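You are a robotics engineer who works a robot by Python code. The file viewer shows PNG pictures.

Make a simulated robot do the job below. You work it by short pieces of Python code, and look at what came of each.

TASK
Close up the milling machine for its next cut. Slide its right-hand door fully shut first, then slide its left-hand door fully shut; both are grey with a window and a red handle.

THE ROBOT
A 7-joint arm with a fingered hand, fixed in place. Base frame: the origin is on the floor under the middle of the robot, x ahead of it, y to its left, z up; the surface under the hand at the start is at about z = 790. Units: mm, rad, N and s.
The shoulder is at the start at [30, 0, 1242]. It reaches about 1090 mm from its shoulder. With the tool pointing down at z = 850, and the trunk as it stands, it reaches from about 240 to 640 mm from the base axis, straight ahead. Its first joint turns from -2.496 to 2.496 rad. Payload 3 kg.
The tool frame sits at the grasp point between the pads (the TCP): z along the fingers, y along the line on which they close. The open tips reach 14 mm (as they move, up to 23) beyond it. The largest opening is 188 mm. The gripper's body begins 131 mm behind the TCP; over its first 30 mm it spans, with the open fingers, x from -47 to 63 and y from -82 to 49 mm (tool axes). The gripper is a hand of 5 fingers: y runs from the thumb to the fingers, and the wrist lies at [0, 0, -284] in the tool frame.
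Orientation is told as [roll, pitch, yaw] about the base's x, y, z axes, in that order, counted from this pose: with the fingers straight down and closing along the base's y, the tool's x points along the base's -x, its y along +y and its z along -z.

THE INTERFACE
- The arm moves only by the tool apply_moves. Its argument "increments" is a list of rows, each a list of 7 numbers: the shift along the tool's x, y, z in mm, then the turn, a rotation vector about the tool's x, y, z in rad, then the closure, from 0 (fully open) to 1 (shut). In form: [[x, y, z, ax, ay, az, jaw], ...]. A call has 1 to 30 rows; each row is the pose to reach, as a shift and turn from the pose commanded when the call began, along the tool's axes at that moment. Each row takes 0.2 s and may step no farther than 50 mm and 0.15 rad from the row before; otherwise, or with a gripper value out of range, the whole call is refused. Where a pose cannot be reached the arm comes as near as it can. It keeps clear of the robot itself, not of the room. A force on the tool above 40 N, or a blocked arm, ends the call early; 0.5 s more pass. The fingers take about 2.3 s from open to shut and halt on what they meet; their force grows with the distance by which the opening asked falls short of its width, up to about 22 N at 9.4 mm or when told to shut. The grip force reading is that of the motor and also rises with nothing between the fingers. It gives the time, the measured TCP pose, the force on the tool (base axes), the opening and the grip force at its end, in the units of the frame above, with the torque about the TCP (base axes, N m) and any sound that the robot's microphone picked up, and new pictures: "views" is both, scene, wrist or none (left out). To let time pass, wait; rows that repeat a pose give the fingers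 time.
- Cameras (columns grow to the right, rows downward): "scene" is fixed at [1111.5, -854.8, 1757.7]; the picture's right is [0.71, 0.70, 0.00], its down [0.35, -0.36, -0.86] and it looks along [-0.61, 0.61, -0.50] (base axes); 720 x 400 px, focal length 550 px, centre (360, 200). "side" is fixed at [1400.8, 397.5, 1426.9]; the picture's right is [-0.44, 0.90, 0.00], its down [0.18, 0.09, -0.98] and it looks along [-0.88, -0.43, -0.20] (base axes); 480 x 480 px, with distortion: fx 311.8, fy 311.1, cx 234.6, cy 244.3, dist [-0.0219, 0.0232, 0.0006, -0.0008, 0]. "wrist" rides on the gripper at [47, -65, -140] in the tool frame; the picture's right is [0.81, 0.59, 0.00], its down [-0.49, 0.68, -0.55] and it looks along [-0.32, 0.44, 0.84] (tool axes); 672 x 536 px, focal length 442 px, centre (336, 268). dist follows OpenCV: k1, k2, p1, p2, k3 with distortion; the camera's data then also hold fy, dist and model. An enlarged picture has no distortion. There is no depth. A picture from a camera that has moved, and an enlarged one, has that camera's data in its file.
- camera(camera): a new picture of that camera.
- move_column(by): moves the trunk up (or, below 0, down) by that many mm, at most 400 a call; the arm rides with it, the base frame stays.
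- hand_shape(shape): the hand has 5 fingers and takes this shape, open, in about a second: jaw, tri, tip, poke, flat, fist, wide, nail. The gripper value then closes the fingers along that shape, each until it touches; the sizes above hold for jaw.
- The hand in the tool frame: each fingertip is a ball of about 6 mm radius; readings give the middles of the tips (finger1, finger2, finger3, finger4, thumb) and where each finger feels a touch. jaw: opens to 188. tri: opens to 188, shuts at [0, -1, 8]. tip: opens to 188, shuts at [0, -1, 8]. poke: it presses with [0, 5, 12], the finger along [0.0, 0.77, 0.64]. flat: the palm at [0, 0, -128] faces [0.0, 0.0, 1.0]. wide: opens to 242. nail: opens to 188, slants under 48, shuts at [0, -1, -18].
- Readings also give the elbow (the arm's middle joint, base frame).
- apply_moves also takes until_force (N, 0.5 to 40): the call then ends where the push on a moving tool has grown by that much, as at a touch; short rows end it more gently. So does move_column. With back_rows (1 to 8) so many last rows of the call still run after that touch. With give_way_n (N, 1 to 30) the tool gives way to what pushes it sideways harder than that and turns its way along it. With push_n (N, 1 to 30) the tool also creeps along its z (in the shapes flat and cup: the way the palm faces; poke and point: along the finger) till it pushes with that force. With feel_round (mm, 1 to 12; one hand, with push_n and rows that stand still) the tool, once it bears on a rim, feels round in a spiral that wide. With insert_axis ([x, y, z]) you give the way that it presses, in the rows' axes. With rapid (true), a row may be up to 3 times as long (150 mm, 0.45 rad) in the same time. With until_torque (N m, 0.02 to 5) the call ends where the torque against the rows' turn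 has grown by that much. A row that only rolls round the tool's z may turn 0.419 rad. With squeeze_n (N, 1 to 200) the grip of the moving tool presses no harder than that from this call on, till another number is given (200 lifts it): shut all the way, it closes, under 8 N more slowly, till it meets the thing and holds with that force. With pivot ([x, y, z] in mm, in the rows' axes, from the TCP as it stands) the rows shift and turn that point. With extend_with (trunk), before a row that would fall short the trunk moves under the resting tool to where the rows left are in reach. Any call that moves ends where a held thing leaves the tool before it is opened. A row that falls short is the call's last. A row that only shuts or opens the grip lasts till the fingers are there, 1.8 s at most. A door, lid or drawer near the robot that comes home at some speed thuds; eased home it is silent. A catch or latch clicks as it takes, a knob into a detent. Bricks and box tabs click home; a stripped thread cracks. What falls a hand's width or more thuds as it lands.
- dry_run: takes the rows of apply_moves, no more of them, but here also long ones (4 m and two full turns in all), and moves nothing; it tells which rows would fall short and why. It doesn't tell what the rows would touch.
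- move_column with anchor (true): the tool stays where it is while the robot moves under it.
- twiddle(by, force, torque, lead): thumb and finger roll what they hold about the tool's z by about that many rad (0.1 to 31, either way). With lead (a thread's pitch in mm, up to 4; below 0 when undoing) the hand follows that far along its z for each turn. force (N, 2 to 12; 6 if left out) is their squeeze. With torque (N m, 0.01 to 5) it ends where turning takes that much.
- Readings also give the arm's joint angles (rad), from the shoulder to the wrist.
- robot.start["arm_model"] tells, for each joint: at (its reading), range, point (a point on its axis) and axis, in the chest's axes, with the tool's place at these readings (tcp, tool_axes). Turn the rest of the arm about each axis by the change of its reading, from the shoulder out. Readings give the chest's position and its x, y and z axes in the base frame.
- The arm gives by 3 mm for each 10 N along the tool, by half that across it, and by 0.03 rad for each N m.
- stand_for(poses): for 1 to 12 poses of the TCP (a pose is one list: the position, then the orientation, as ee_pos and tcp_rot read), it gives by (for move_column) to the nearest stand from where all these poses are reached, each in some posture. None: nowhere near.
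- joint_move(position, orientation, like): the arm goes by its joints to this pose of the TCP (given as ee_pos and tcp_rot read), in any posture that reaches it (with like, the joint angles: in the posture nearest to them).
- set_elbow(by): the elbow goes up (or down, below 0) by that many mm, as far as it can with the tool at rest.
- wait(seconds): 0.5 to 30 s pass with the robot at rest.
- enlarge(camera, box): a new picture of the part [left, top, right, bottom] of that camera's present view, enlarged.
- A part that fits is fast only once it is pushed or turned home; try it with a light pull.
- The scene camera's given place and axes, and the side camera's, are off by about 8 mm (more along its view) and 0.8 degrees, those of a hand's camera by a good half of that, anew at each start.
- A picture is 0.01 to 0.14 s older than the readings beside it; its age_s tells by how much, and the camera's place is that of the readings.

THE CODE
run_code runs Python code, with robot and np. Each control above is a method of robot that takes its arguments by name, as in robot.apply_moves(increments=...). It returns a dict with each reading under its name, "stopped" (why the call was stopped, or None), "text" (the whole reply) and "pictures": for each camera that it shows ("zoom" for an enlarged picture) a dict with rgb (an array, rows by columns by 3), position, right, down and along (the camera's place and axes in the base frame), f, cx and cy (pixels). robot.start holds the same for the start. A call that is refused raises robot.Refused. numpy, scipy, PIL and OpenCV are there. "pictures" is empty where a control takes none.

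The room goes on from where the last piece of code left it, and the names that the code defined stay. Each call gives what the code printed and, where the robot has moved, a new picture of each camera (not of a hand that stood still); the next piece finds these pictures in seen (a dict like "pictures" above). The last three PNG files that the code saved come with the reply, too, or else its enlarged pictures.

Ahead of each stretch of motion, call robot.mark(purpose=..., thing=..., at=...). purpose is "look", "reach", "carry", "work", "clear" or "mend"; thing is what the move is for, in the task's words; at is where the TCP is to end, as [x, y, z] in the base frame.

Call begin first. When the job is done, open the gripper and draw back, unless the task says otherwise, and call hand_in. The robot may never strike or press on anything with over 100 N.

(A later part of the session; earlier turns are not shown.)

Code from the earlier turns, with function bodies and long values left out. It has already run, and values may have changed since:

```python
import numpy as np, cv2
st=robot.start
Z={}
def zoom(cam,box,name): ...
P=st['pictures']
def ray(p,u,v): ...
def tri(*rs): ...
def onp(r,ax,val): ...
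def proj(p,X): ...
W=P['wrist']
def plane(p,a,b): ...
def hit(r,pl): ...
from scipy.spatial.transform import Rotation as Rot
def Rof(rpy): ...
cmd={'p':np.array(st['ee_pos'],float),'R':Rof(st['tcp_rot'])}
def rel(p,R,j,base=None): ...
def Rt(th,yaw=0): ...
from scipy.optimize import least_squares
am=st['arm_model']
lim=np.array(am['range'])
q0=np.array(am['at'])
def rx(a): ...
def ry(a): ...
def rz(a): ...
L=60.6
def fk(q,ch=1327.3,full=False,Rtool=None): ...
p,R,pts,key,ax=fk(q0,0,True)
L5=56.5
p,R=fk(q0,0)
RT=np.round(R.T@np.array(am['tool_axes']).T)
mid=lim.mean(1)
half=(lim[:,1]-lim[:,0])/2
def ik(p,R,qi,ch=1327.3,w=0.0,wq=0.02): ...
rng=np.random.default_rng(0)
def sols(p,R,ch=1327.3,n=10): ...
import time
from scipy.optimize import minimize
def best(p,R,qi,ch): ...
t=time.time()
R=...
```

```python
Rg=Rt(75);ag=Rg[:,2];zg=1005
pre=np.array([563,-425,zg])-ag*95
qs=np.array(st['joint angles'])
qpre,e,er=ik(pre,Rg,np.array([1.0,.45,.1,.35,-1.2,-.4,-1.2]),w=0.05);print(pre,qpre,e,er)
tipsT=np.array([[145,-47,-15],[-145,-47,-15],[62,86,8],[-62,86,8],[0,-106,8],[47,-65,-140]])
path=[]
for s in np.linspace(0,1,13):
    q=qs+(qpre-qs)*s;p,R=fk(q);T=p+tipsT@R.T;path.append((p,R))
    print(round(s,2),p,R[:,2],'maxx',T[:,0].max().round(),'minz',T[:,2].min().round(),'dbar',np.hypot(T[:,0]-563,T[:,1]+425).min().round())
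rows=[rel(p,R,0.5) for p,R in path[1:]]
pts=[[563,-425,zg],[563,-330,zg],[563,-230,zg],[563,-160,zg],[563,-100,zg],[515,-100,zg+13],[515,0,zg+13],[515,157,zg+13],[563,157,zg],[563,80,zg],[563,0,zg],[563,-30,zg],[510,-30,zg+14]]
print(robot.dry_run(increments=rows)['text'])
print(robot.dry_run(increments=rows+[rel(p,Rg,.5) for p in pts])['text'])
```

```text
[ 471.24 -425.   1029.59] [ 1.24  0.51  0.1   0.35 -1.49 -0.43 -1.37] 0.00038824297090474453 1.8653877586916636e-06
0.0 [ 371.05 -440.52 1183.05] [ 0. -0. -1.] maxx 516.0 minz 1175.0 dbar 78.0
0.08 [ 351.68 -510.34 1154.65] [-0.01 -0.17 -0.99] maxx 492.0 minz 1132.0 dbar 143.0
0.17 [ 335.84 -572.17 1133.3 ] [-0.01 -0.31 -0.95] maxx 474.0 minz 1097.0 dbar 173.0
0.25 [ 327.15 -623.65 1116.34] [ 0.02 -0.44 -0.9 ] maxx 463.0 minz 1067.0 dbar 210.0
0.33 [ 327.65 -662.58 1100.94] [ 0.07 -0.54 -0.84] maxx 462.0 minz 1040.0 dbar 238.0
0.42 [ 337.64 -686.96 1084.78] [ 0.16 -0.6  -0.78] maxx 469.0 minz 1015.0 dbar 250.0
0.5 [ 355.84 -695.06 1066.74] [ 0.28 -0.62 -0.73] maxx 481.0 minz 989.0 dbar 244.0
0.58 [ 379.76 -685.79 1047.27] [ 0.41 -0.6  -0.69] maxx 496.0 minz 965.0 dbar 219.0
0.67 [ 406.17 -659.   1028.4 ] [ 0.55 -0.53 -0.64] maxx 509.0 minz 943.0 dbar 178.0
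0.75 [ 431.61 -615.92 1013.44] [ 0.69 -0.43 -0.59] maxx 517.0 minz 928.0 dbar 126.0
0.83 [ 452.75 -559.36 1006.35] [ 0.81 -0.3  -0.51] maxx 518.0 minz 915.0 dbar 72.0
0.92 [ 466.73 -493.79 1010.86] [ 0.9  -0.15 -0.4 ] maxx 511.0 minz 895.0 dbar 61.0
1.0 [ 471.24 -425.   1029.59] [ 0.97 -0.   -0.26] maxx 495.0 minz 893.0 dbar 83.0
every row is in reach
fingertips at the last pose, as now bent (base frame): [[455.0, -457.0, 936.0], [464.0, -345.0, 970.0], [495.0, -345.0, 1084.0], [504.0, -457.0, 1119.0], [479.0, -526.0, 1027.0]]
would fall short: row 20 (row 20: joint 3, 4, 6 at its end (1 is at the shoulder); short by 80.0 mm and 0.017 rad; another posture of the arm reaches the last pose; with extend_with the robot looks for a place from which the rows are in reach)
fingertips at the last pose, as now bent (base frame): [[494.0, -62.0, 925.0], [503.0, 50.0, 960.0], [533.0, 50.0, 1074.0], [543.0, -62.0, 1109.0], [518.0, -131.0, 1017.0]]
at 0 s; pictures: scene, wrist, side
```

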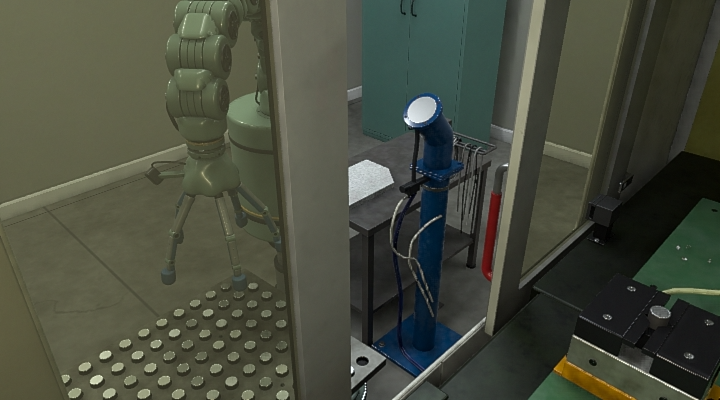

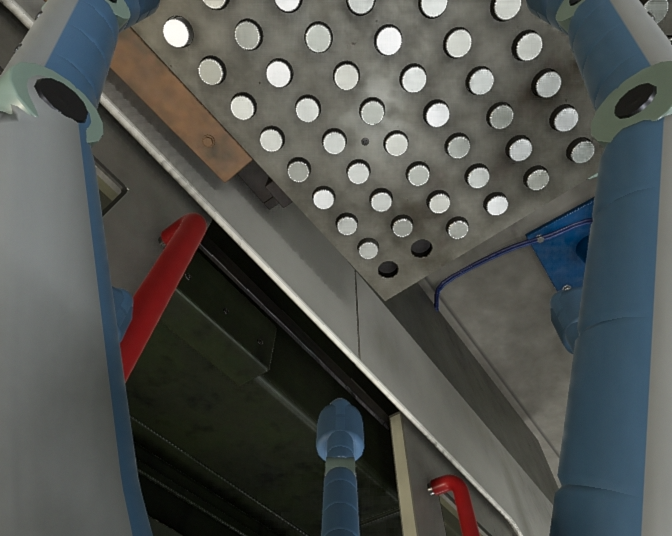

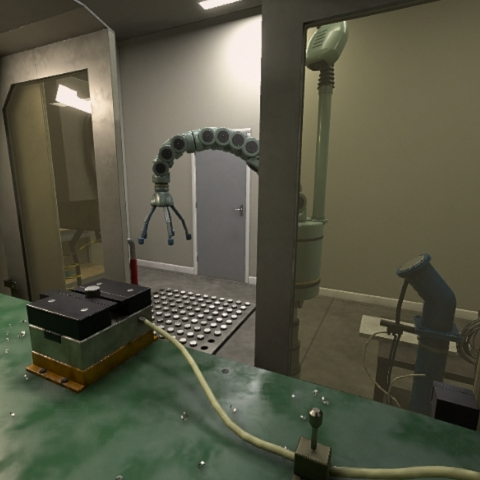

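```python
def optpath(qa,pb,Rb,qb,N=12,lam=60,xmax=525,mg=0.04,qend=None,extra=None):
    Q0=np.array([qa+(qb-qa)*s for s in np.linspace(0,1,N+1)[1:]])
    def res(x):
        Q=np.vstack([qa,x.reshape(N,7)]);F=[fk(q) for q in Q];Pp=np.array([f[0] for f in F])
        r=[np.diff(Pp,axis=0).ravel(),lam*(np.diff(Q,axis=0)*[1,3,2,4,.8,3,.8]).ravel()]
        r.append(np.concatenate([Rot.from_matrix(F[i][1].T@F[i+1][1]).as_rotvec() for i in range(N)])*150)
        r.append((Pp[-1]-pb)*30);r.append(Rot.from_matrix(F[-1][1]@Rb.T).as_rotvec()*10000)
        r.append(np.maximum(0,np.abs(Q[1:]-mid)-(half-mg)).ravel()*2000)
        r.append(np.array([max(0,(f[0]+tipsT@f[1].T)[:,0].max()-xmax) for f in F[1:]])*3)
        if qend is not None: r.append((Q[-1]-qend)*500)
        if extra: r.append(extra(F,Q))
        return np.concatenate(r)
    s=least_squares(res,Q0.ravel(),max_nfev=25)
    return s.x.reshape(N,7)
def show(Q):
    for q in Q:
        p,R=fk(q);T=p+tipsT@R.T
        print(p.round(),R[:,2],q,'maxx',T[:,0].max().round(),'minz',T[:,2].min().round())
t=time.time()
Q1=optpath(qs,pre,Rg,qpre,xmax=515);show(Q1);print(time.time()-t)
rows=[rel(*fk(q),0.5) for q in Q1]
print(robot.dry_run(increments=rows+[rel(p,Rg,.5) for p in pts[:6]])['text'])
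```

```text
[ 374. -440. 1169.] [ 0.08 -0.05 -1.  ] [ 0.77  0.27  0.14  0.28 -0.16  0.37 -2.44] maxx 515.0 minz 1152.0
[ 379. -439. 1154.] [ 0.17 -0.1  -0.98] [ 0.75  0.25  0.19  0.33 -0.23  0.29 -2.39] maxx 515.0 minz 1128.0
[ 386. -438. 1140.] [ 0.25 -0.15 -0.96] [ 0.75  0.23  0.23  0.38 -0.33  0.21 -2.32] maxx 515.0 minz 1105.0
[ 393. -437. 1126.] [ 0.34 -0.2  -0.92] [ 0.77  0.22  0.27  0.43 -0.47  0.13 -2.23] maxx 515.0 minz 1083.0
[ 402. -436. 1112.] [ 0.43 -0.24 -0.87] [ 0.82  0.23  0.29  0.47 -0.64  0.05 -2.1 ] maxx 515.0 minz 1061.0
[ 412. -435. 1098.] [ 0.52 -0.26 -0.81] [ 0.88  0.24  0.29  0.49 -0.83 -0.03 -1.96] maxx 515.0 minz 1039.0
[ 423. -433. 1085.] [ 0.62 -0.25 -0.75] [ 0.95  0.27  0.27  0.5  -1.02 -0.1  -1.82] maxx 515.0 minz 1011.0
[ 434. -432. 1073.] [ 0.71 -0.22 -0.67] [ 1.03  0.31  0.24  0.5  -1.18 -0.17 -1.7 ] maxx 514.0 minz 983.0
[ 444. -431. 1061.] [ 0.8  -0.17 -0.58] [ 1.09  0.35  0.21  0.48 -1.32 -0.24 -1.6 ] maxx 511.0 minz 957.0
[ 453. -429. 1050.] [ 0.87 -0.12 -0.48] [ 1.14  0.4   0.18  0.45 -1.42 -0.31 -1.52] maxx 506.0 minz 933.0
[ 463. -427. 1040.] [ 0.93 -0.06 -0.37] [ 1.17  0.46  0.16  0.4  -1.49 -0.37 -1.44] maxx 501.0 minz 912.0
[ 471. -425. 1030.] [ 0.97 -0.   -0.26] [ 1.19  0.51  0.13  0.35 -1.52 -0.43 -1.36] maxx 495.0 minz 893.0
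6.891200065612793
every row is in reach
fingertips at the last pose, as now bent (base frame): [[499.0, -132.0, 924.0], [508.0, -20.0, 959.0], [538.0, -20.0, 1073.0], [548.0, -132.0, 1108.0], [523.0, -201.0, 1016.0]]
at 0 s; pictures: scene, wrist, side
```

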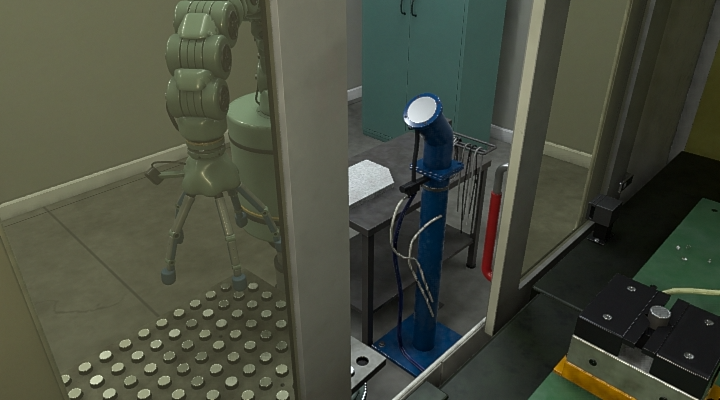

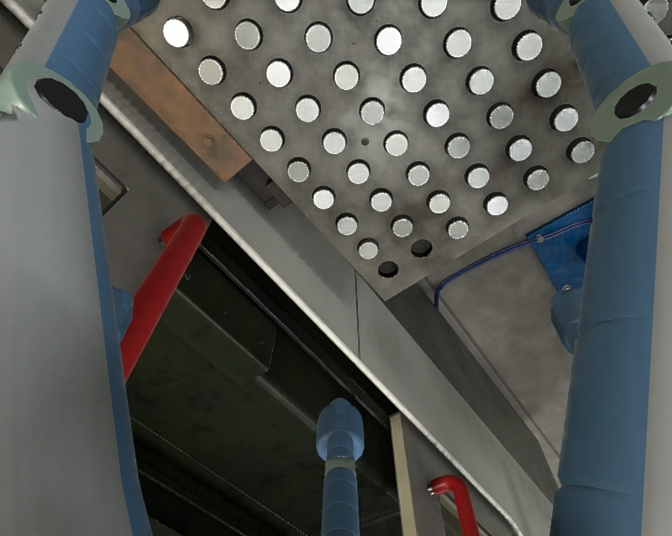

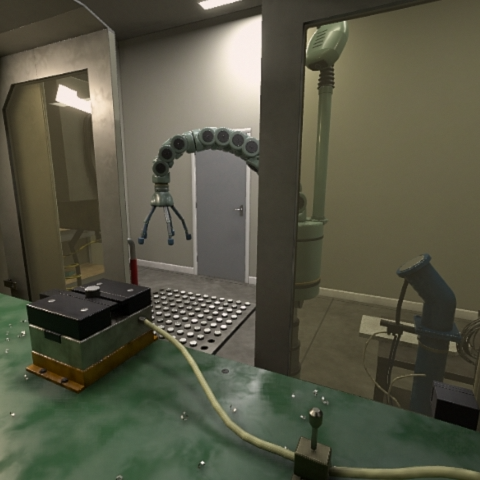

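```python
def rep(r):
    print({k:r[k] for k in ['stopped','clock','ee_pos','tcp_rot','ft_force','wrist_torque','finger_gap','grasp_force','joint angles','chest position'] if k in r})
def go(poses,**kw):
    rows=[rel(p,R,j) for p,R,j in poses]
    r=robot.apply_moves(increments=rows,**kw)
    if r['stopped'] is None and np.linalg.norm(np.array(r['ee_pos'])-poses[-1][0])<12 and 'give_way_n' not in kw:
        cmd['p']=np.array(poses[-1][0],float);cmd['R']=poses[-1][1]
    else:
        cmd['p']=np.array(r['ee_pos'],float);cmd['R']=Rof(r['tcp_rot'])
    print(r['text']);return r
robot.mark(purpose='reach',thing="right-hand door's red handle",at=[float(v) for v in pre])
r=robot.hand_shape(shape='tri');print(r['text'])
QQ=np.vstack([qs,Q1]);n=15
ss=np.linspace(0,1,n+1)[1:];ss=0.6*ss+0.4*(3*ss**2-2*ss**3)
poses=[]
for s in ss:
    q=np.array([np.interp(s*12,np.arange(13),QQ[:,i]) for i in range(7)]);p,R=fk(q);poses.append((p,R,0.55*s))
poses[-1]=(pre,Rg,0.55)
r=go(poses,views='both')
```

```text
clock: 0.9
ee_pos: [370.3, -439.4, 1180.8]
tcp_rot: [0.0, 0.001, -0.001]
ft_force: [-0.1, 0.0, -0.2]
wrist_torque: [-0.01, -0.02, 0.02]
finger_gap: 187.9
grasp_force: 0.1
shape: tri
fingertips: [[137.1, -43.5, -17.2], [59.2, 81.0, 7.0], [-59.3, 81.1, 8.2], [-137.0, -44.0, -17.0], [0.1, -100.5, 7.9]]
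joint angles: [0.796, 0.3, 0.087, 0.223, -0.11, 0.447, -2.478]
elbow: [255.1, -291.6, 1582.5]
trunk travel left (down, up): [-350.0, 140.0]
chest position: [0.0, -0.1, 1327.3]
chest axes: [[1.0, 0.0, 0.0], [0.0, 1.0, 0.0], [0.0, 0.0, 1.0]]
clock: 5.5
ee_pos: [470.7, -425.3, 1029.9]
tcp_rot: [-0.002, -1.31, 0.005]
ft_force: [-0.2, 0.2, 1.1]
wrist_torque: [-0.03, -0.03, -0.01]
finger_gap: 82.9
grasp_force: 0.1
shape: tri
fingertips: [[134.0, -42.7, -13.7], [27.9, 39.0, 8.6], [-27.9, 38.8, 8.6], [-135.8, -44.3, -14.8], [-0.5, -46.6, 7.2]]
joint angles: [1.189, 0.508, 0.141, 0.351, -1.534, -0.428, -1.353]
elbow: [120.6, -385.4, 1308.5]
joints allow a turn about the tool's z of: [4.363, -1.92]
trunk travel left (down, up): [-350.0, 140.0]
chest position: [0.0, 1.0, 1323.3]
chest axes: [[1.0, 0.0, 0.0002], [0.0, 1.0, -0.0001], [-0.0002, 0.0001, 1.0]]
at 6 s; pictures: scene, wrist, side
```

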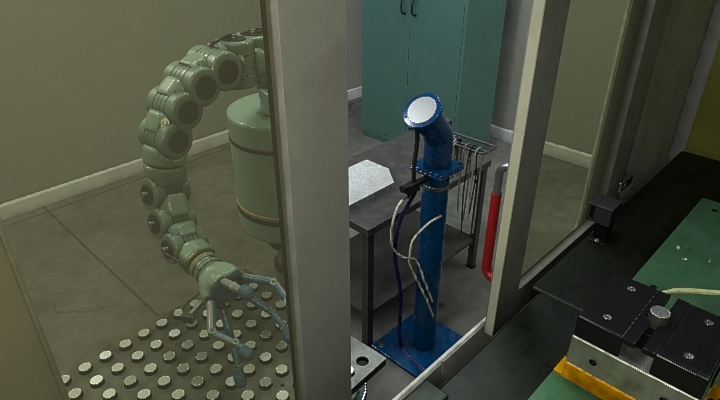

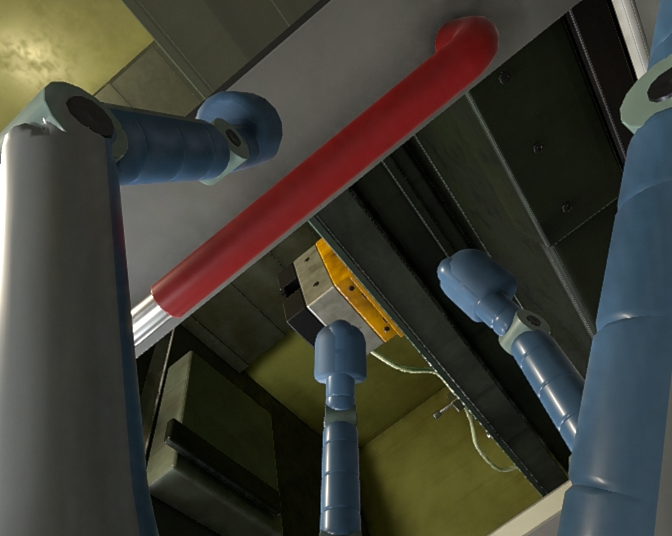

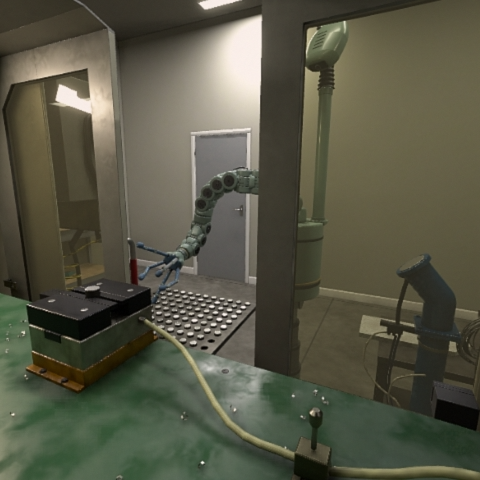

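```python
W1=seen['wrist'];S1=seen
def redmask(p):
    a=p['rgb'].astype(int);return (a[...,0]>60)&(a[...,0]>1.8*a[...,1])&(a[...,0]>1.8*a[...,2])
def baredges(p,a,b,n=12,w=60):
    m=redmask(p).astype(np.float32);a=np.array(a,float);b=np.array(b,float);d=(b-a)/np.linalg.norm(b-a);nn=np.array([-d[1],d[0]]);E=[]
    from scipy.ndimage import map_coordinates
    for s in np.linspace(0,1,n):
        c=a+(b-a)*s;ts=np.arange(-w,w,.25);uv=c+ts[:,None]*nn
        v=map_coordinates(m,[uv[:,1],uv[:,0]],order=1)>.5
        if v.any(): E.append((uv[v][0]+.5,uv[v][-1]+.5))
    return E
E1=baredges(W1,(195,285),(430,90));E0=baredges(Z['c'],(315,230),(245,360))
def fitbar(obs,x0):
    def res(x):
        o=[]
        for p,E in obs:
            for e in E:
                for uv in e:
                    oo,d=ray(p,*uv);n=np.cross(d,[0,0,1]);n/=np.linalg.norm(n)
                    o.append(abs((np.array([x[0],x[1],0])-oo)@n)-x[2])
        return np.array(o)
    s=least_squares(res,x0);return s.x,np.std(s.fun)
print(fitbar([(W1,E1),(Z['c'],E0)],[563,-422,14]))
print('base',tri(ray(W1,452,45),ray(Z['c'],296,163)))
print('corner',onp(ray(W1,580,2),0,614),onp(ray(W1,310,218),0,614),onp(ray(W1,140,355),0,614))
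print('red top',onp(ray(W1,166,302),0,563))
zoom('wrist',[400,0,672,200],'j');zoom('side',[100,210,200,310],'k')
```

```text
(array([ 524.05, -433.78,    9.73]), np.float64(1.0712609879280364))
base (array([ 611.2, -423. ,  904. ]), [2.7, 2.7])
corner [ 614.  -388.2  818. ] [ 614.  -389.3 1043. ] [ 614.  -389.4 1202.6]
red top [ 563.  -422.5 1134.5]
j (536, 672, 3) {'position': array([ 322.1, -492. , 1021.3]), 'right': array([-0.21,  0.59, -0.78]), 'down': array([-0.4 ,  0.68,  0.62]), 'along': array([0.89, 0.44, 0.09]), 'f': 1092.1, 'cx': -158.1, 'cy': 662.1, 'age_s': 0.04}
k (480, 480, 3) {'position': array([1400.8,  397.5, 1426.9]), 'right': array([-0.44,  0.9 ,  0.  ]), 'down': array([ 0.18,  0.09, -0.98]), 'along': array([-0.88, -0.43, -0.2 ]), 'f': 1489.8, 'cx': 644.9, 'cy': 164.8, 'age_s': 0.041}
at 6 s; pictures: j.png, k.png
```

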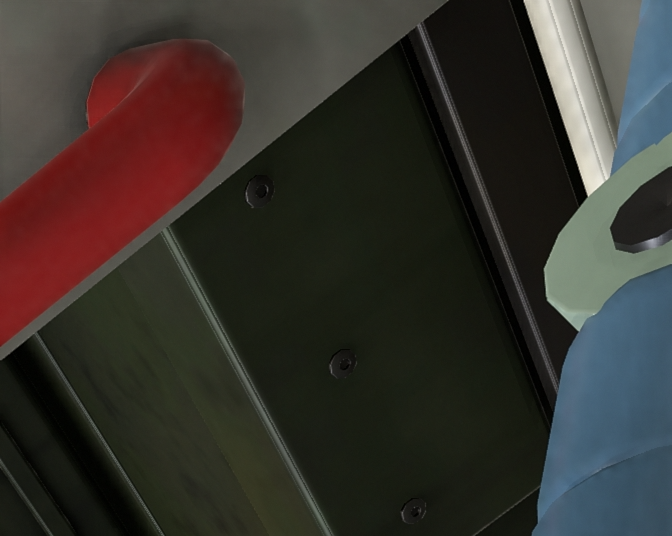

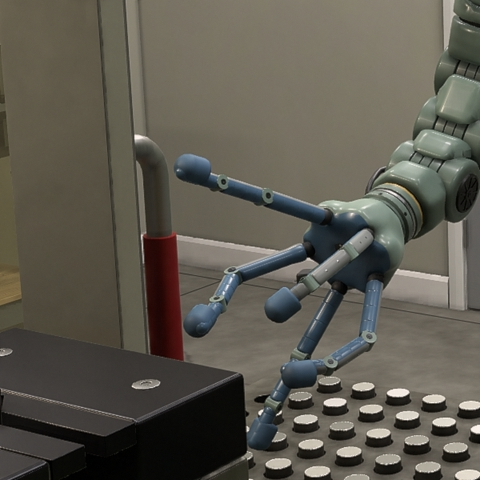

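```python
print('bend',tri(ray(Z['c'],370,132),ray(Z['j'],190,95)))
def caps(r):
    t=np.array(r['fingertips'],float);u=t.copy();u[:,2]=0;u/=np.linalg.norm(u,axis=1)[:,None]
    return np.array(r['ee_pos'])+(t+6*u+[0,0,-6])@Rof(r['tcp_rot']).T
obsk=[(263,433),(299,374),(282,305),(193,168),(202,320)]
C=caps(r);d=[]
for c,o in zip(C,obsk): print(c,proj(Z['k'],c),o);d.append(np.array(o)-proj(Z['k'],c))
d=np.mean(d,0);print(d)
for c in C: print(proj(W1,c))
pl=plane(Z['k'],(160-d[0],237-d[1]),(167-d[0],355-d[1]))
for e in E1[::3]:
    m=(e[0]+e[1])/2;X=hit(ray(W1,*m),pl);o,d1=ray(W1,*e[0]);_,d2=ray(W1,*e[1])
    print(X,np.linalg.norm(X-o)*np.arccos(d1@d2))
print('edge side',onp(ray(Z['k'],134-d[0],150-d[1]),0,612))
```

```text
bend (array([ 571.6, -420.7,  906.4]), [3.4, 3.4])
[ 415.78 -470.06  900.01] [268.47 453.21] (263, 433)
[ 464.98 -381.45  998.88] [306.62 381.02] (299, 374)
[ 481.18 -381.58 1059.55] [290.39 316.67] (282, 305)
[ 487.23 -471.34 1172.01] [192.97 173.6 ] (193, 168)
[ 472.17 -477.9  1030.16] [209.72 331.71] (202, 320)
[ -5.84 -11.24]
[ 811.58 -260.02]
[468.66 276.58]
[339.16 345.7 ]
[-28.37 372.6 ]
[240.97 125.18]
[ 576.4 -418.6 1119.9] 24.635845358574038
[ 577.1 -418.4 1068.8] 24.973717364199715
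[ 578.  -418.  1019.3] 25.360472847388415
[ 579.  -417.6  971.1] 25.63453034720589
edge side [ 612.  -402.9 1211.4]
at 6 s; pictures: none, as the robot has not moved
```

```python
def contour(p,keep):
    m=redmask(p).astype(np.uint8);m=cv2.morphologyEx(m,cv2.MORPH_CLOSE,np.ones((5,5),np.uint8))
    cs,_=cv2.findContours(m,cv2.RETR_EXTERNAL,cv2.CHAIN_APPROX_NONE);c=max(cs,key=len)[:,0,:].astype(float)+.5
    return np.array([u for u in c[::6] if keep(*u)])
c0=contour(Z['c'],lambda u,v:(v<480 and u>232 and not(u<310 and 140<v<200)))
c1=contour(Z['j'],lambda u,v:u>5 and not (u<130 and v<135))
c2=contour(W1,lambda u,v:190<u<400)
def center(x,y,z0,Rb,n=25):
    a=np.linspace(0,np.pi/2,n)
    return np.vstack([np.c_[np.full(130,x),np.full(130,y),np.linspace(z0+260,z0+Rb,130)],np.c_[x+Rb-Rb*np.cos(a),np.full(n,y),z0+Rb-Rb*np.sin(a)],np.c_[np.linspace(x+Rb,x+55,30),np.full(30,y),np.full(30,z0)]])
def mk(p,c):
    rs=[ray(p,*u) for u in c];return rs[0][0],np.array([q[1] for q in rs])
OB=[mk(Z['c'],c0),mk(Z['j'],c1),mk(W1,c2)]
def res(x):
    Cc=center(*x[:4]);o=[]
    for i,(oo,D) in enumerate(OB):
        V=Cc-oo-[0,x[5]*(i==0),0];dd=np.sqrt(np.maximum((V**2).sum(1)[None]-(D@V.T)**2,0)).min(1);o.append(dd-x[4])
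    return np.concatenate(o)
s=least_squares(res,[570,-420,903,22,12.5,0],loss='soft_l1',f_scale=.5);print(s.x,np.std(s.fun))
print('sleeve end',onp(ray(Z['c'],300,160),2,s.x[2]),'door foot',onp(ray(Z['c'],293,166),2,s.x[2]))
print('screws',tri(ray(Z['c'],356,248),ray(Z['j'],259,191)),tri(ray(Z['c'],444,328),ray(Z['j'],343,363)),tri(ray(Z['c'],523,400),ray(Z['j'],414,511)))
pl=plane(Z['j'],(540,0),(598,180));print('rail',hit(ray(Z['c'],420,105),pl),hit(ray(Z['c'],600,285),pl))
```

```text
[ 561.49 -422.67  906.98   19.41   11.79   -1.29] 0.356827074840226
sleeve end [ 607.1 -426.2  907. ] door foot [ 612.1 -426.   907. ]
screws (array([ 654.7, -363.7,  862.2]), [0.7, 0.7]) (array([ 655.5, -295.8,  861.3]), [1.0, 1.0]) (array([ 655.7, -228.1,  861.2]), [0.9, 0.9])
rail [ 594.9 -392.3  808.8] [ 590.5 -240.6  811.9]
at 6 s; pictures: none, as the robot has not moved
```

```python
gR=np.array([561.5,-423.5,zg])
robot.mark(purpose='reach',thing="right-hand door's red handle",at=[float(v) for v in gR])
p0=cmd['p'].copy()
poses=[(p0+(gR-p0)*s,Rg,j) for s,j in [(.2,.57),(.45,.6),(.7,.63),(.88,.66),(1,.68)]]+[(gR,Rg,1.0)]
r=go(poses,views='both')
```

```text
clock: 8.8
ee_pos: [562.5, -423.5, 1004.8]
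tcp_rot: [-0.004, -1.31, 0.005]
ft_force: [1.3, 0.2, -0.6]
wrist_torque: [-0.02, 0.05, 0.03]
finger_gap: 25.1
grasp_force: 22.2
shape: tri
fingertips: [[132.9, -42.7, -14.0], [12.4, 15.7, 8.2], [-11.3, 15.0, 6.8], [-138.5, -45.5, -18.7], [-0.1, -17.8, 6.3]]
touch: [-, [11.7, 11.7, 8.0], [-11.7, 11.9, 4.9], -, [0.4, -12.8, 7.5]]
joint angles: [1.026, 0.553, 0.096, 0.29, -1.314, -0.41, -1.243]
elbow: [199.8, -368.0, 1276.4]
joints allow a turn about the tool's z of: [4.189, -2.094]
trunk travel left (down, up): [-350.0, 140.0]
chest position: [0.2, 0.8, 1323.3]
chest axes: [[1.0, 0.0, 0.0], [0.0, 1.0, 0.0], [0.0, 0.0, 1.0]]
at 9 s; pictures: scene, wrist, side
```

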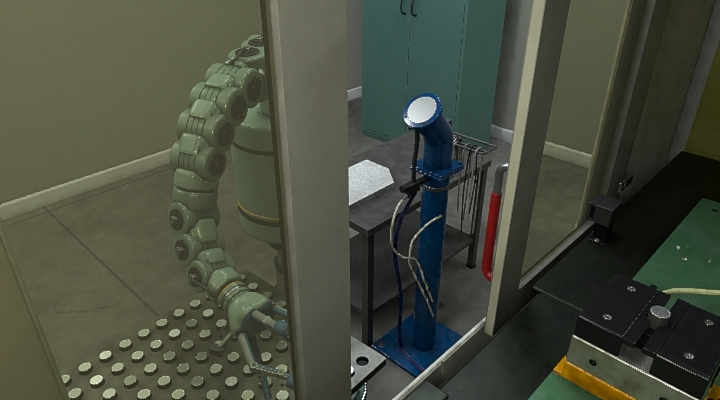

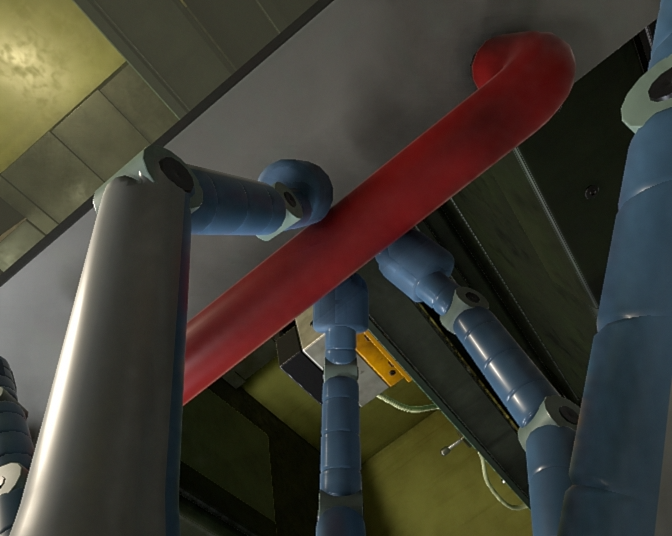

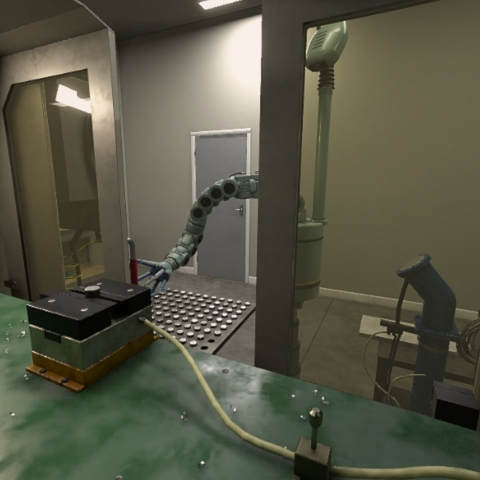

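```python
W2=seen['wrist']
c3=contour(W2,lambda u,v:(u>440 and not(u<500 and v<95)) or 200<u<270 or (345<u<440 and v<215-(u-345)*.5))
OB.append(mk(W2,c3))
s=least_squares(res,s.x,loss='soft_l1',f_scale=.5);print(s.x,np.std(s.fun))
print('edge',onp(ray(W2,520,147),0,612),onp(ray(W2,200,398),0,612),onp(ray(W2,640,30),0,612))
# left door: interlock key and switch
for x in (640,650,660):
    print(x,'key',onp(ray(Z['g'],523,183),0,x),onp(ray(Z['g'],532,152),0,x),'slot',onp(ray(Z['g'],466,222),0,x),'box',onp(ray(Z['g'],498,222),0,x+35),onp(ray(Z['g'],524,205),0,x+35))
print('box corner',tri(ray(Z['g'],498,222),ray(Z['h'],376,376)),tri(ray(Z['g'],524,205),ray(Z['h'],475,396)))
print('vise pin',tri(ray(P['scene'],659.5,312),ray(P['side'],92.5,289)))
for z in (790,800,810): print('seam',onp(ray(W,360,360),2,z),onp(ray(Z['e'],366,290),2,z))
print('L edge',onp(ray(Z['d'],154,79),0,612),onp(ray(Z['d'],215,530),0,612),'L base',onp(ray(Z['d'],262,362),0,612))
print('R key',onp(ray(Z['i'],65,345),0,650),onp(ray(Z['i'],18,330),0,650))
```

```text
[ 564.17 -422.14  906.65   18.46   11.94   -1.57] 0.9124148180399211
edge [ 612.  -381.4  909.1] [ 612.  -380.8 1117.2] [ 612.  -391.1  836.6]
640 key [640.  778.5 922.4] [640.  781.  975.9] slot [640.  568.8 941.9] box [675.  592.8 946.5] [675.  690.2 934. ]
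650 key [650.  743.9 940.1] [650.  746.4 992.4] slot [650.  538.6 959.2] box [685.  559.6 965.1] [685.  654.8 952.8]
660 key [660.  709.2 957.8] [ 660.   711.7 1009. ] slot [660.  508.4 976.5] box [695.  526.5 983.7] [695.  619.4 971.7]
box corner (array([696.3, 524.5, 982.8]), [1.9, 1.9]) (array([702.3, 591.9, 987.8]), [1.4, 1.4])
vise pin (array([ 994.8, -118.6, 1215.8]), [2.9, 2.9])
seam [600.1 -56.5 790. ] [601.4 -67.5 790. ]
seam [594.9 -65.  800. ] [606.6 -75.6 800. ]
seam [589.7 -73.4 810. ] [611.9 -83.8 810. ]
L edge [612.   89.7 792.9] [ 612.    84.1 1006.2] L base [612.  156.4 905.5]
R key [  650.  -1060.3   964.6] [  650.  -1150.7   968.6]
at 9 s; pictures: none, as the robot has not moved
```

```python
for uv in [(158,375),(205,358),(250,362)]: print('R box',onp(ray(Z['i'],*uv),2,985),onp(ray(Z['i'],*uv),0,690))
def ease(n):
    s=np.linspace(0,1,n+1)[1:];return 0.25*s+0.75*(3*s**2-2*s**3)
tg=gR+[0.8,215,0]
print(robot.dry_run(increments=[rel(tg,Rg,1),rel(gR+[1,340,0],Rg,1)])['text'])
robot.mark(purpose='work',thing='right-hand door',at=[float(v) for v in tg])
r=go([(gR+(tg-gR)*s,Rg,1.0) for s in ease(16)],views='both')
```

```text
R box [ 695.  -817.7  985. ] [ 690.  -826.3  981.9]
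R box [ 642.6 -823.1  985. ] [ 690.  -746.8 1012.6]
R box [ 629.8 -770.1  985. ] [ 690.  -678.9 1019.5]
every row is in reach
fingertips at the last pose, as now bent (base frame): [[515.0, -127.0, 880.0], [568.0, -68.0, 991.0], [573.0, -69.0, 1014.0], [581.0, -129.0, 1143.0], [570.0, -101.0, 1003.0]]
clock: 12.5
ee_pos: [561.9, -218.4, 1005.2]
tcp_rot: [-0.024, -1.313, 0.006]
ft_force: [-1.7, -12.1, 1.9]
wrist_torque: [-0.08, 0.0, -0.18]
finger_gap: 23.8
grasp_force: 22.3
shape: tri
fingertips: [[103.3, -33.0, 4.8], [5.1, 6.6, 3.0], [-4.7, 6.8, 4.3], [-103.4, -33.3, 5.5], [0.0, -24.0, 8.4]]
touch: [-, [3.7, 3.9, 4.0], [-4.1, 3.8, 2.7], -, [0.2, -20.9, 7.6]]
joint angles: [0.752, 0.506, 0.173, 0.506, -1.016, -0.501, -1.941]
elbow: [244.7, -280.3, 1280.2]
joints allow a turn about the tool's z of: [4.887, -1.047]
trunk travel left (down, up): [-350.0, 140.0]
chest position: [-0.4, -1.2, 1322.9]
chest axes: [[1.0, 0.0, 0.0001], [0.0, 1.0, 0.0008], [-0.0001, -0.0008, 1.0]]
at 12 s; pictures: scene, wrist, side
```

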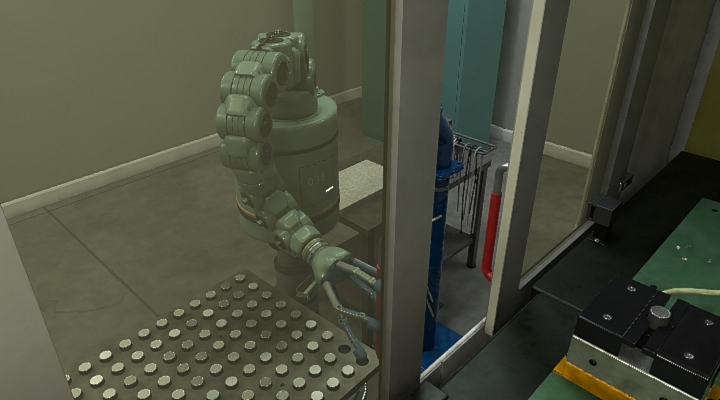

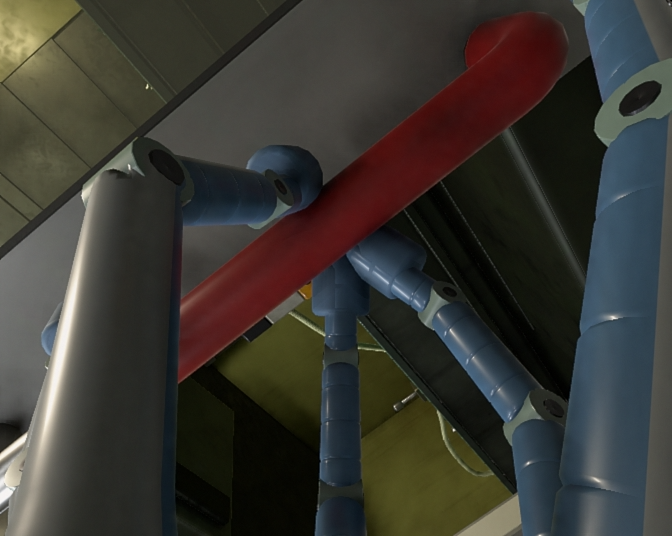

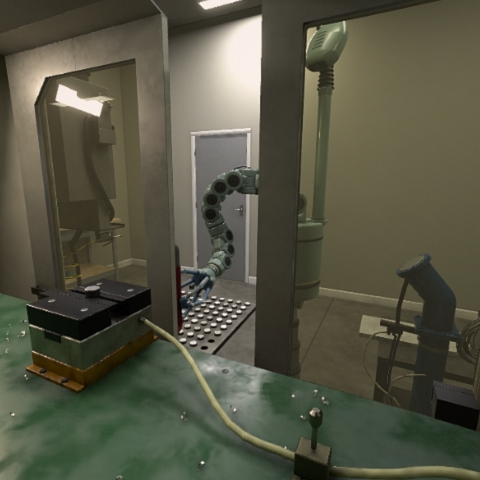

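```python
p0=cmd['p'].copy();print(p0)
robot.mark(purpose='work',thing='right-hand door',at=[562.5,-135.0,1005.0])
r=go([(p0+np.array([0.003,1,0])*d,Rg,1.0) for d in np.arange(10,121,10)],until_force=9,views='both')
```

```text
[ 562.3 -208.5 1005. ]
clock: 17.5
ee_pos: [563.6, -114.8, 1004.9]
tcp_rot: [-0.041, -1.313, 0.027]
ft_force: [0.8, -4.5, 3.3]
wrist_torque: [-0.06, -0.01, -0.02]
finger_gap: 24.5
grasp_force: 21.6
shape: tri
fingertips: [[103.3, -33.0, 4.8], [5.7, 6.2, 3.1], [-4.7, 6.8, 4.3], [-103.4, -33.3, 5.5], [-0.5, -23.4, 9.1]]
touch: [-, [4.0, 3.9, 3.6], [-4.4, 4.2, 3.1], -, [0.0, -20.6, 8.7]]
joint angles: [0.531, 0.518, 0.169, 0.567, -0.838, -0.592, -2.094]
elbow: [286.4, -213.1, 1262.0]
joints allow a turn about the tool's z of: [5.061, -1.745]
trunk travel left (down, up): [-346.0, 144.0]
chest position: [-0.2, -1.0, 1322.1]
chest axes: [[1.0, 0.0, 0.0002], [0.0, 1.0, 0.0003], [-0.0002, -0.0003, 1.0]]
heard: click
stopped in row 12: the force on the tool changed by as much as was asked; the commanded pose now lies on the row's line, as far along as the tool got
at 18 s; pictures: scene, wrist, side
```

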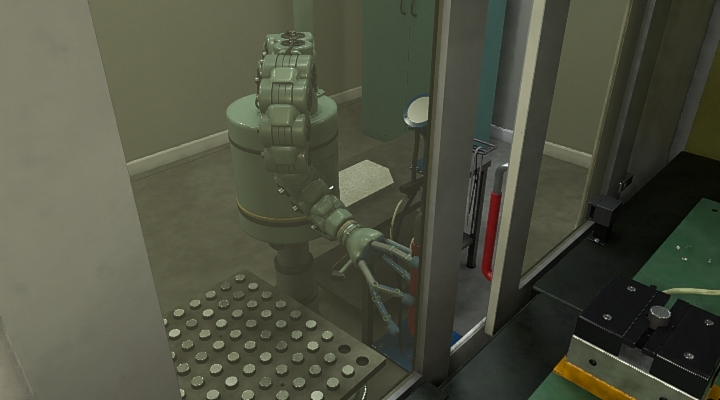

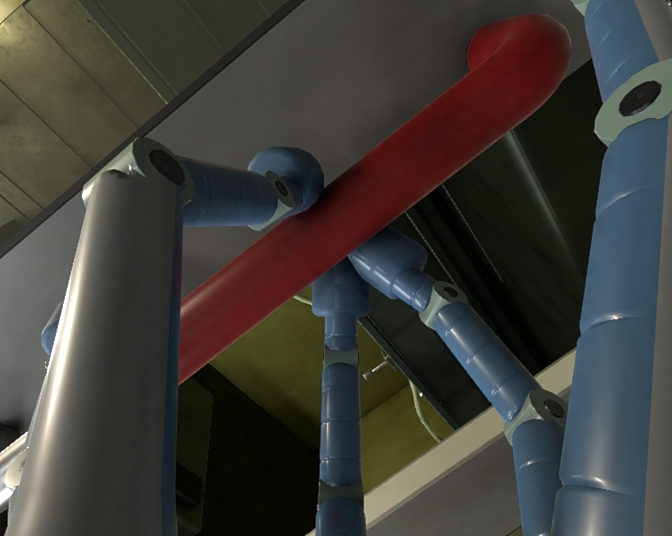

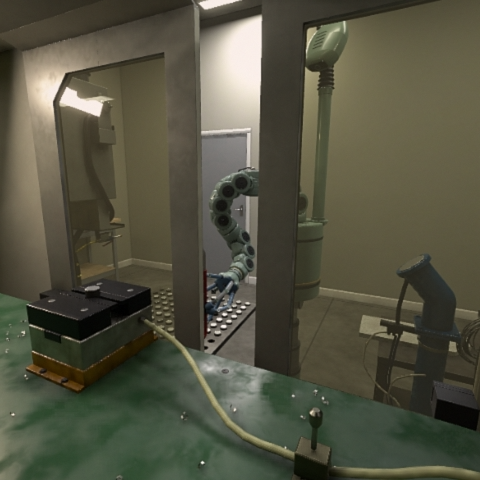

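```python
W3=seen['wrist']
zoom('scene',[380,280,520,400],'l');zoom('side',[10,240,130,360],'m');zoom('side',[150,0,300,150],'n')
print('R edge',onp(ray(W3,511,131),0,612),onp(ray(W3,600,50),0,612))
print('L edge',onp(ray(W3,400,525),0,612),onp(ray(W3,575,385),0,612),onp(ray(W3,375,490),0,635))
```

```text
l (400, 720, 3) {'position': array([1111.5, -854.8, 1757.7]), 'right': array([0.71, 0.7 , 0.  ]), 'down': array([ 0.35, -0.36, -0.86]), 'along': array([-0.61,  0.61, -0.5 ]), 'f': 1831.7, 'cx': 60.0, 'cy': -266.7, 'age_s': 0.022}
m (480, 480, 3) {'position': array([1400.8,  397.5, 1426.9]), 'right': array([-0.44,  0.9 ,  0.  ]), 'down': array([ 0.18,  0.09, -0.98]), 'along': array([-0.88, -0.43, -0.2 ]), 'f': 1239.4, 'cx': 895.9, 'cy': 17.6, 'age_s': 0.04}
n (480, 480, 3) {'position': array([1400.8,  397.5, 1426.9]), 'right': array([-0.44,  0.9 ,  0.  ]), 'down': array([ 0.18,  0.09, -0.98]), 'along': array([-0.88, -0.43, -0.2 ]), 'f': 987.5, 'cx': 270.0, 'cy': 780.1, 'age_s': 0.04}
R edge [612.  -86.7 909.2] [612.  -91.7 857.2]
L edge [ 612.   102.1 1097.3] [612.   86.4 945.1] [ 635.    87.1 1101. ]
at 18 s; pictures: l.png, m.png, n.png
```

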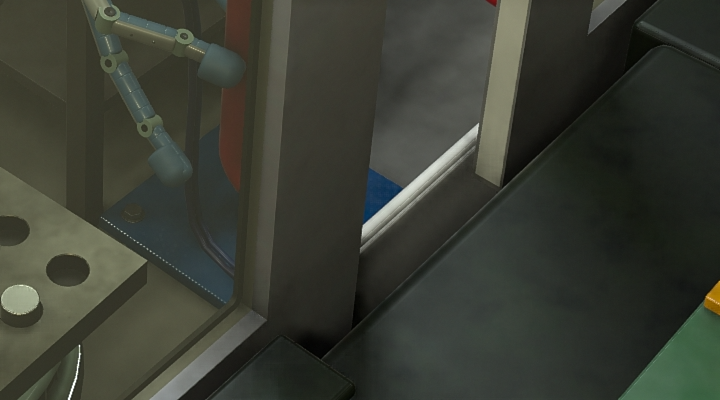

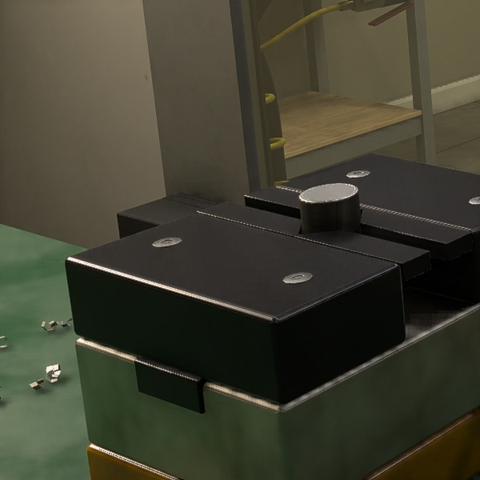

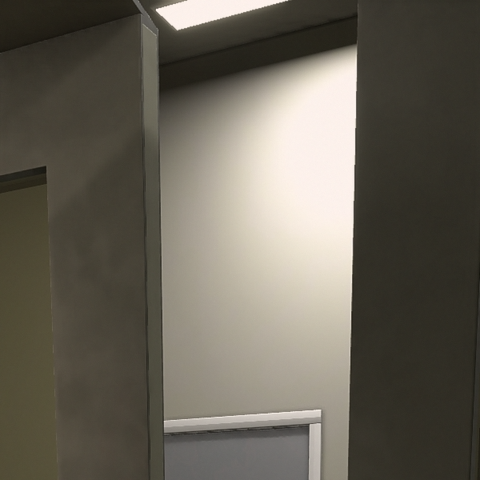

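```python
def bar_y(r):
    t=np.array(r['fingertips']);c=np.array([0,(t[4,1]+(t[1,1]+t[2,1])/2)/2,6]);return np.array(r['ee_pos'])+Rof(r['tcp_rot'])@c
print('before',bar_y(r))
cmd['p']=np.array([562.6,r['ee_pos'][1],1005.]);cmd['R']=Rg
p0=cmd['p'].copy()
robot.mark(purpose='work',thing='right-hand door',at=[562.6,-110.0,1005.0])
r=go([(p0+np.array([0,1,0])*d,Rg,1.0) for d in (5,10,14,17)],until_force=22,views='both')
print('after',bar_y(r))
```

```text
before [ 569.29 -123.34 1003.46]
clock: 19.3
ee_pos: [563.6, -115.3, 1006.9]
tcp_rot: [-0.046, -1.314, 0.021]
ft_force: [0.3, -6.7, 1.1]
wrist_torque: [-0.01, -0.03, -0.06]
finger_gap: 24.9
grasp_force: 22.2
shape: tri
fingertips: [[103.3, -33.0, 4.8], [4.4, 5.9, 3.2], [-4.1, 5.8, 2.5], [-103.4, -33.3, 5.5], [-0.1, -24.3, 8.9]]
touch: [-, [3.1, 3.2, 3.3], [-3.3, 3.3, 3.2], -, [-0.3, -20.7, 8.0]]
joint angles: [0.51, 0.518, 0.192, 0.569, -0.848, -0.59, -2.105]
elbow: [284.2, -209.4, 1262.0]
joints allow a turn about the tool's z of: [5.061, -1.745]
trunk travel left (down, up): [-346.0, 144.0]
chest position: [0.9, -0.6, 1321.9]
chest axes: [[1.0, 0.0, 0.0], [0.0, 1.0, 0.0001], [0.0, -0.0001, 1.0]]
stopped in row 4: the force on the tool changed by as much as was asked; the commanded pose now lies on the row's line, as far along as the tool got
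after [ 569.18 -124.68 1005.49]
at 19 s; pictures: scene, wrist, side
```

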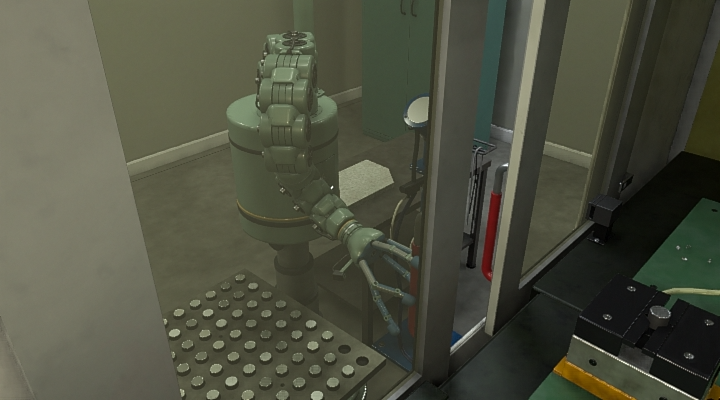

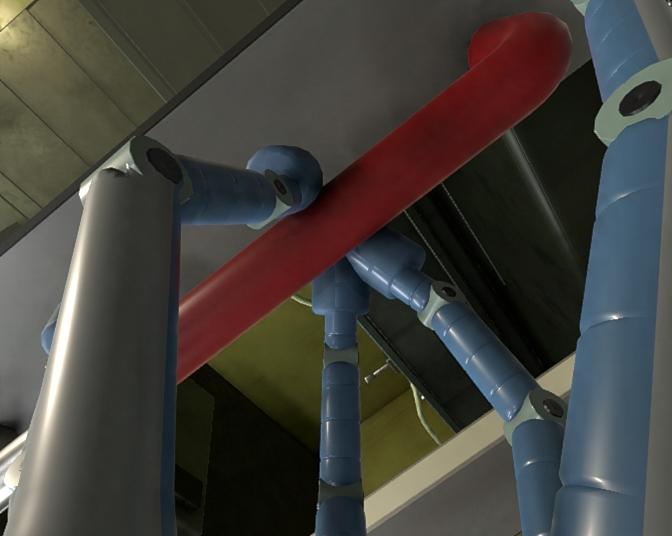

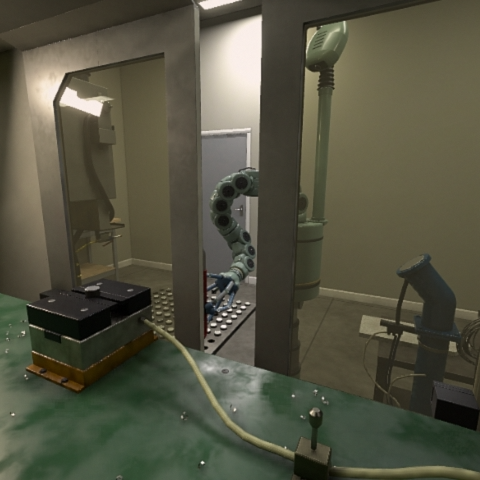

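```python
fk.__defaults__=(1323.0,False,None);ik.__defaults__=(1323.0,0.0,0.02)
qn=np.array(r['joint angles']);print(fk(qn)[0],r['ee_pos'])
for th,yaw,z in [(75,0,1005),(75,0,985),(75,-10,1005),(75,-10,985),(72,-10,985),(72,-10,975),(75,-15,995)]:
    R=Rt(th,yaw);a=R[:,2];o=[];q=np.array([-.6,.48,-.2,.55,.9,-.55,-1.1])
    for p in [np.array([565,155,z])-a*75,[565,155,z],[565,80,z],[565,20,z],[565,-25,z],[565,-50,z],np.array([565,-25,z])-a*70]:
        m,q=best(np.array(p,float),R,q,1323);o.append(m)
    print(th,yaw,z,np.array(o)*100,q)
```

```text
[ 564.3  -116.34 1006.05] [563.6, -115.3, 1006.9]
75 0 1005 [ 6.92 12.65  8.65  6.44  5.46  5.25 -0.48] [-0.14  0.62 -0.57  0.65  1.43 -0.61 -0.52]
75 0 985 [ 9.14 10.91  9.71  8.53  6.14  4.92  1.76] [ 0.    0.62 -0.61  0.63  1.38 -0.62 -0.65]
75 -10 1005 [12.78 13.71 12.44  9.5   7.89  7.23  2.37] [-0.39  0.58 -0.6   0.62  1.6  -0.45 -0.55]
75 -10 985 [12.8  12.32  6.47  9.95  9.36  9.3   4.79] [-0.29  0.59 -0.58  0.6   1.54 -0.5  -0.65]
72 -10 985 [12.91 13.31 12.64 10.2   8.63  8.01  2.5 ] [-0.36  0.58 -0.6   0.62  1.52 -0.45 -0.56]
72 -10 975 [13.88 13.25  8.63  5.12  5.9   7.13 -0.3 ] [-0.05  0.6   0.63  0.65 -1.21 -0.65 -2.45]
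75 -15 995 [14.61 13.23 12.8  11.38 10.6   9.79  5.52] [-0.42  0.56 -0.57  0.59  1.62 -0.43 -0.69]
at 19 s; pictures: none, as the robot has not moved
```

```python
Rl=Rt(75,-12);al=Rl[:,2];zl=990
gL=np.array([565,155,zl],float);preL=gL-al*80
cmd['p']=np.array([562.6,r['ee_pos'][1],1005.]);cmd['R']=Rg
back=np.array([562.6,-119,1005.])-ag*50
qb,e,er=ik(back,Rg,qn,w=0.02);print(qb,e)
m,ql=best(preL,Rl,np.array([-.6,.48,-.2,.55,.9,-.55,-1.1]),1323);print(m,ql)
tipsT=np.array([[145,-47,-15],[-145,-47,-15],[30,44,8],[-30,44,8],[0,-52,8],[47,-65,-140]])
def extra(F,Q):
    return np.array([max(0,835-(f[0]+tipsT@f[1].T)[:,2].min()) for f in F[1:]])*3
Q2=optpath(qb,preL,Rl,ql,N=12,xmax=524,mg=0.02,extra=extra);show(Q2)
rows=[rel([562.6,-119,1005.],Rg,.6),rel(back,Rg,.6)]+[rel(*fk(q),.6) for q in Q2[:-1]]+[rel(preL,Rl,.6)]
rows2=[rel(p,Rl,.6) for p in [gL,[565,80,zl],[565,20,zl],[565,-25,zl],[565,-55,zl],[565,-30,zl],np.array([565,-28,zl])-al*70]]
print(robot.dry_run(increments=rows+rows2)['text'])
```

```text
[ 0.74  0.53  0.23  0.6  -1.14 -0.55 -2.33] 0.00030570644537405826
0.13651868578785611 [-0.94  0.51 -0.26  0.51  1.53 -0.43 -1.13]
[ 503. -117. 1000.] [ 0.95 -0.09 -0.29] [ 0.69  0.55  0.21  0.61 -1.02 -0.61 -2.31] maxx 525.0 minz 864.0
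[ 499. -115.  982.] [ 0.93 -0.15 -0.34] [ 0.58  0.55  0.2   0.62 -0.85 -0.64 -2.22] maxx 525.0 minz 849.0
[ 497. -112.  964.] [ 0.9  -0.19 -0.4 ] [ 0.44  0.55  0.23  0.63 -0.7  -0.66 -2.1 ] maxx 526.0 minz 834.0
[ 497. -104.  952.] [ 0.84 -0.27 -0.46] [ 0.18  0.52  0.28  0.64 -0.41 -0.66 -1.91] maxx 531.0 minz 828.0
[492. -79. 951.] [ 0.81 -0.34 -0.47] [-0.2   0.5   0.28  0.63  0.06 -0.66 -1.59] maxx 528.0 minz 832.0
[490. -50. 956.] [ 0.84 -0.32 -0.45] [-0.38  0.51  0.24  0.63  0.27 -0.66 -1.41] maxx 525.0 minz 835.0
[490. -19. 966.] [ 0.85 -0.29 -0.43] [-0.53  0.5   0.19  0.62  0.46 -0.64 -1.25] maxx 525.0 minz 843.0
[492.  16. 975.] [ 0.87 -0.27 -0.41] [-0.7   0.5   0.13  0.61  0.69 -0.6  -1.11] maxx 524.0 minz 851.0
[495.  53. 984.] [ 0.89 -0.25 -0.37] [-0.83  0.51  0.05  0.59  0.9  -0.54 -1.03] maxx 524.0 minz 857.0
[495.  92. 993.] [ 0.91 -0.24 -0.33] [-0.93  0.51 -0.02  0.56  1.1  -0.5  -1.02] maxx 522.0 minz 863.0
[ 493.  131. 1002.] [ 0.93 -0.22 -0.29] [-0.99  0.51 -0.08  0.54  1.26 -0.47 -1.06] maxx 519.0 minz 869.0
[ 489.  171. 1011.] [ 0.94 -0.2  -0.26] [-1.04  0.51 -0.12  0.52  1.37 -0.45 -1.12] maxx 514.0 minz 875.0
would fall short: row 8 (row 8: joint 3, 4 at its end (1 is at the shoulder); short by 28.0 mm and 0.035 rad; another posture of the arm reaches the last pose; with extend_with the robot looks for a place from which the rows are in reach)
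fingertips at the last pose, as now bent (base frame): [[471.0, -38.0, 907.0], [502.0, -4.0, 1003.0], [504.0, -5.0, 1011.0], [523.0, -49.0, 1106.0], [503.0, -35.0, 1006.0]]
at 19 s; pictures: scene, wrist, side
```

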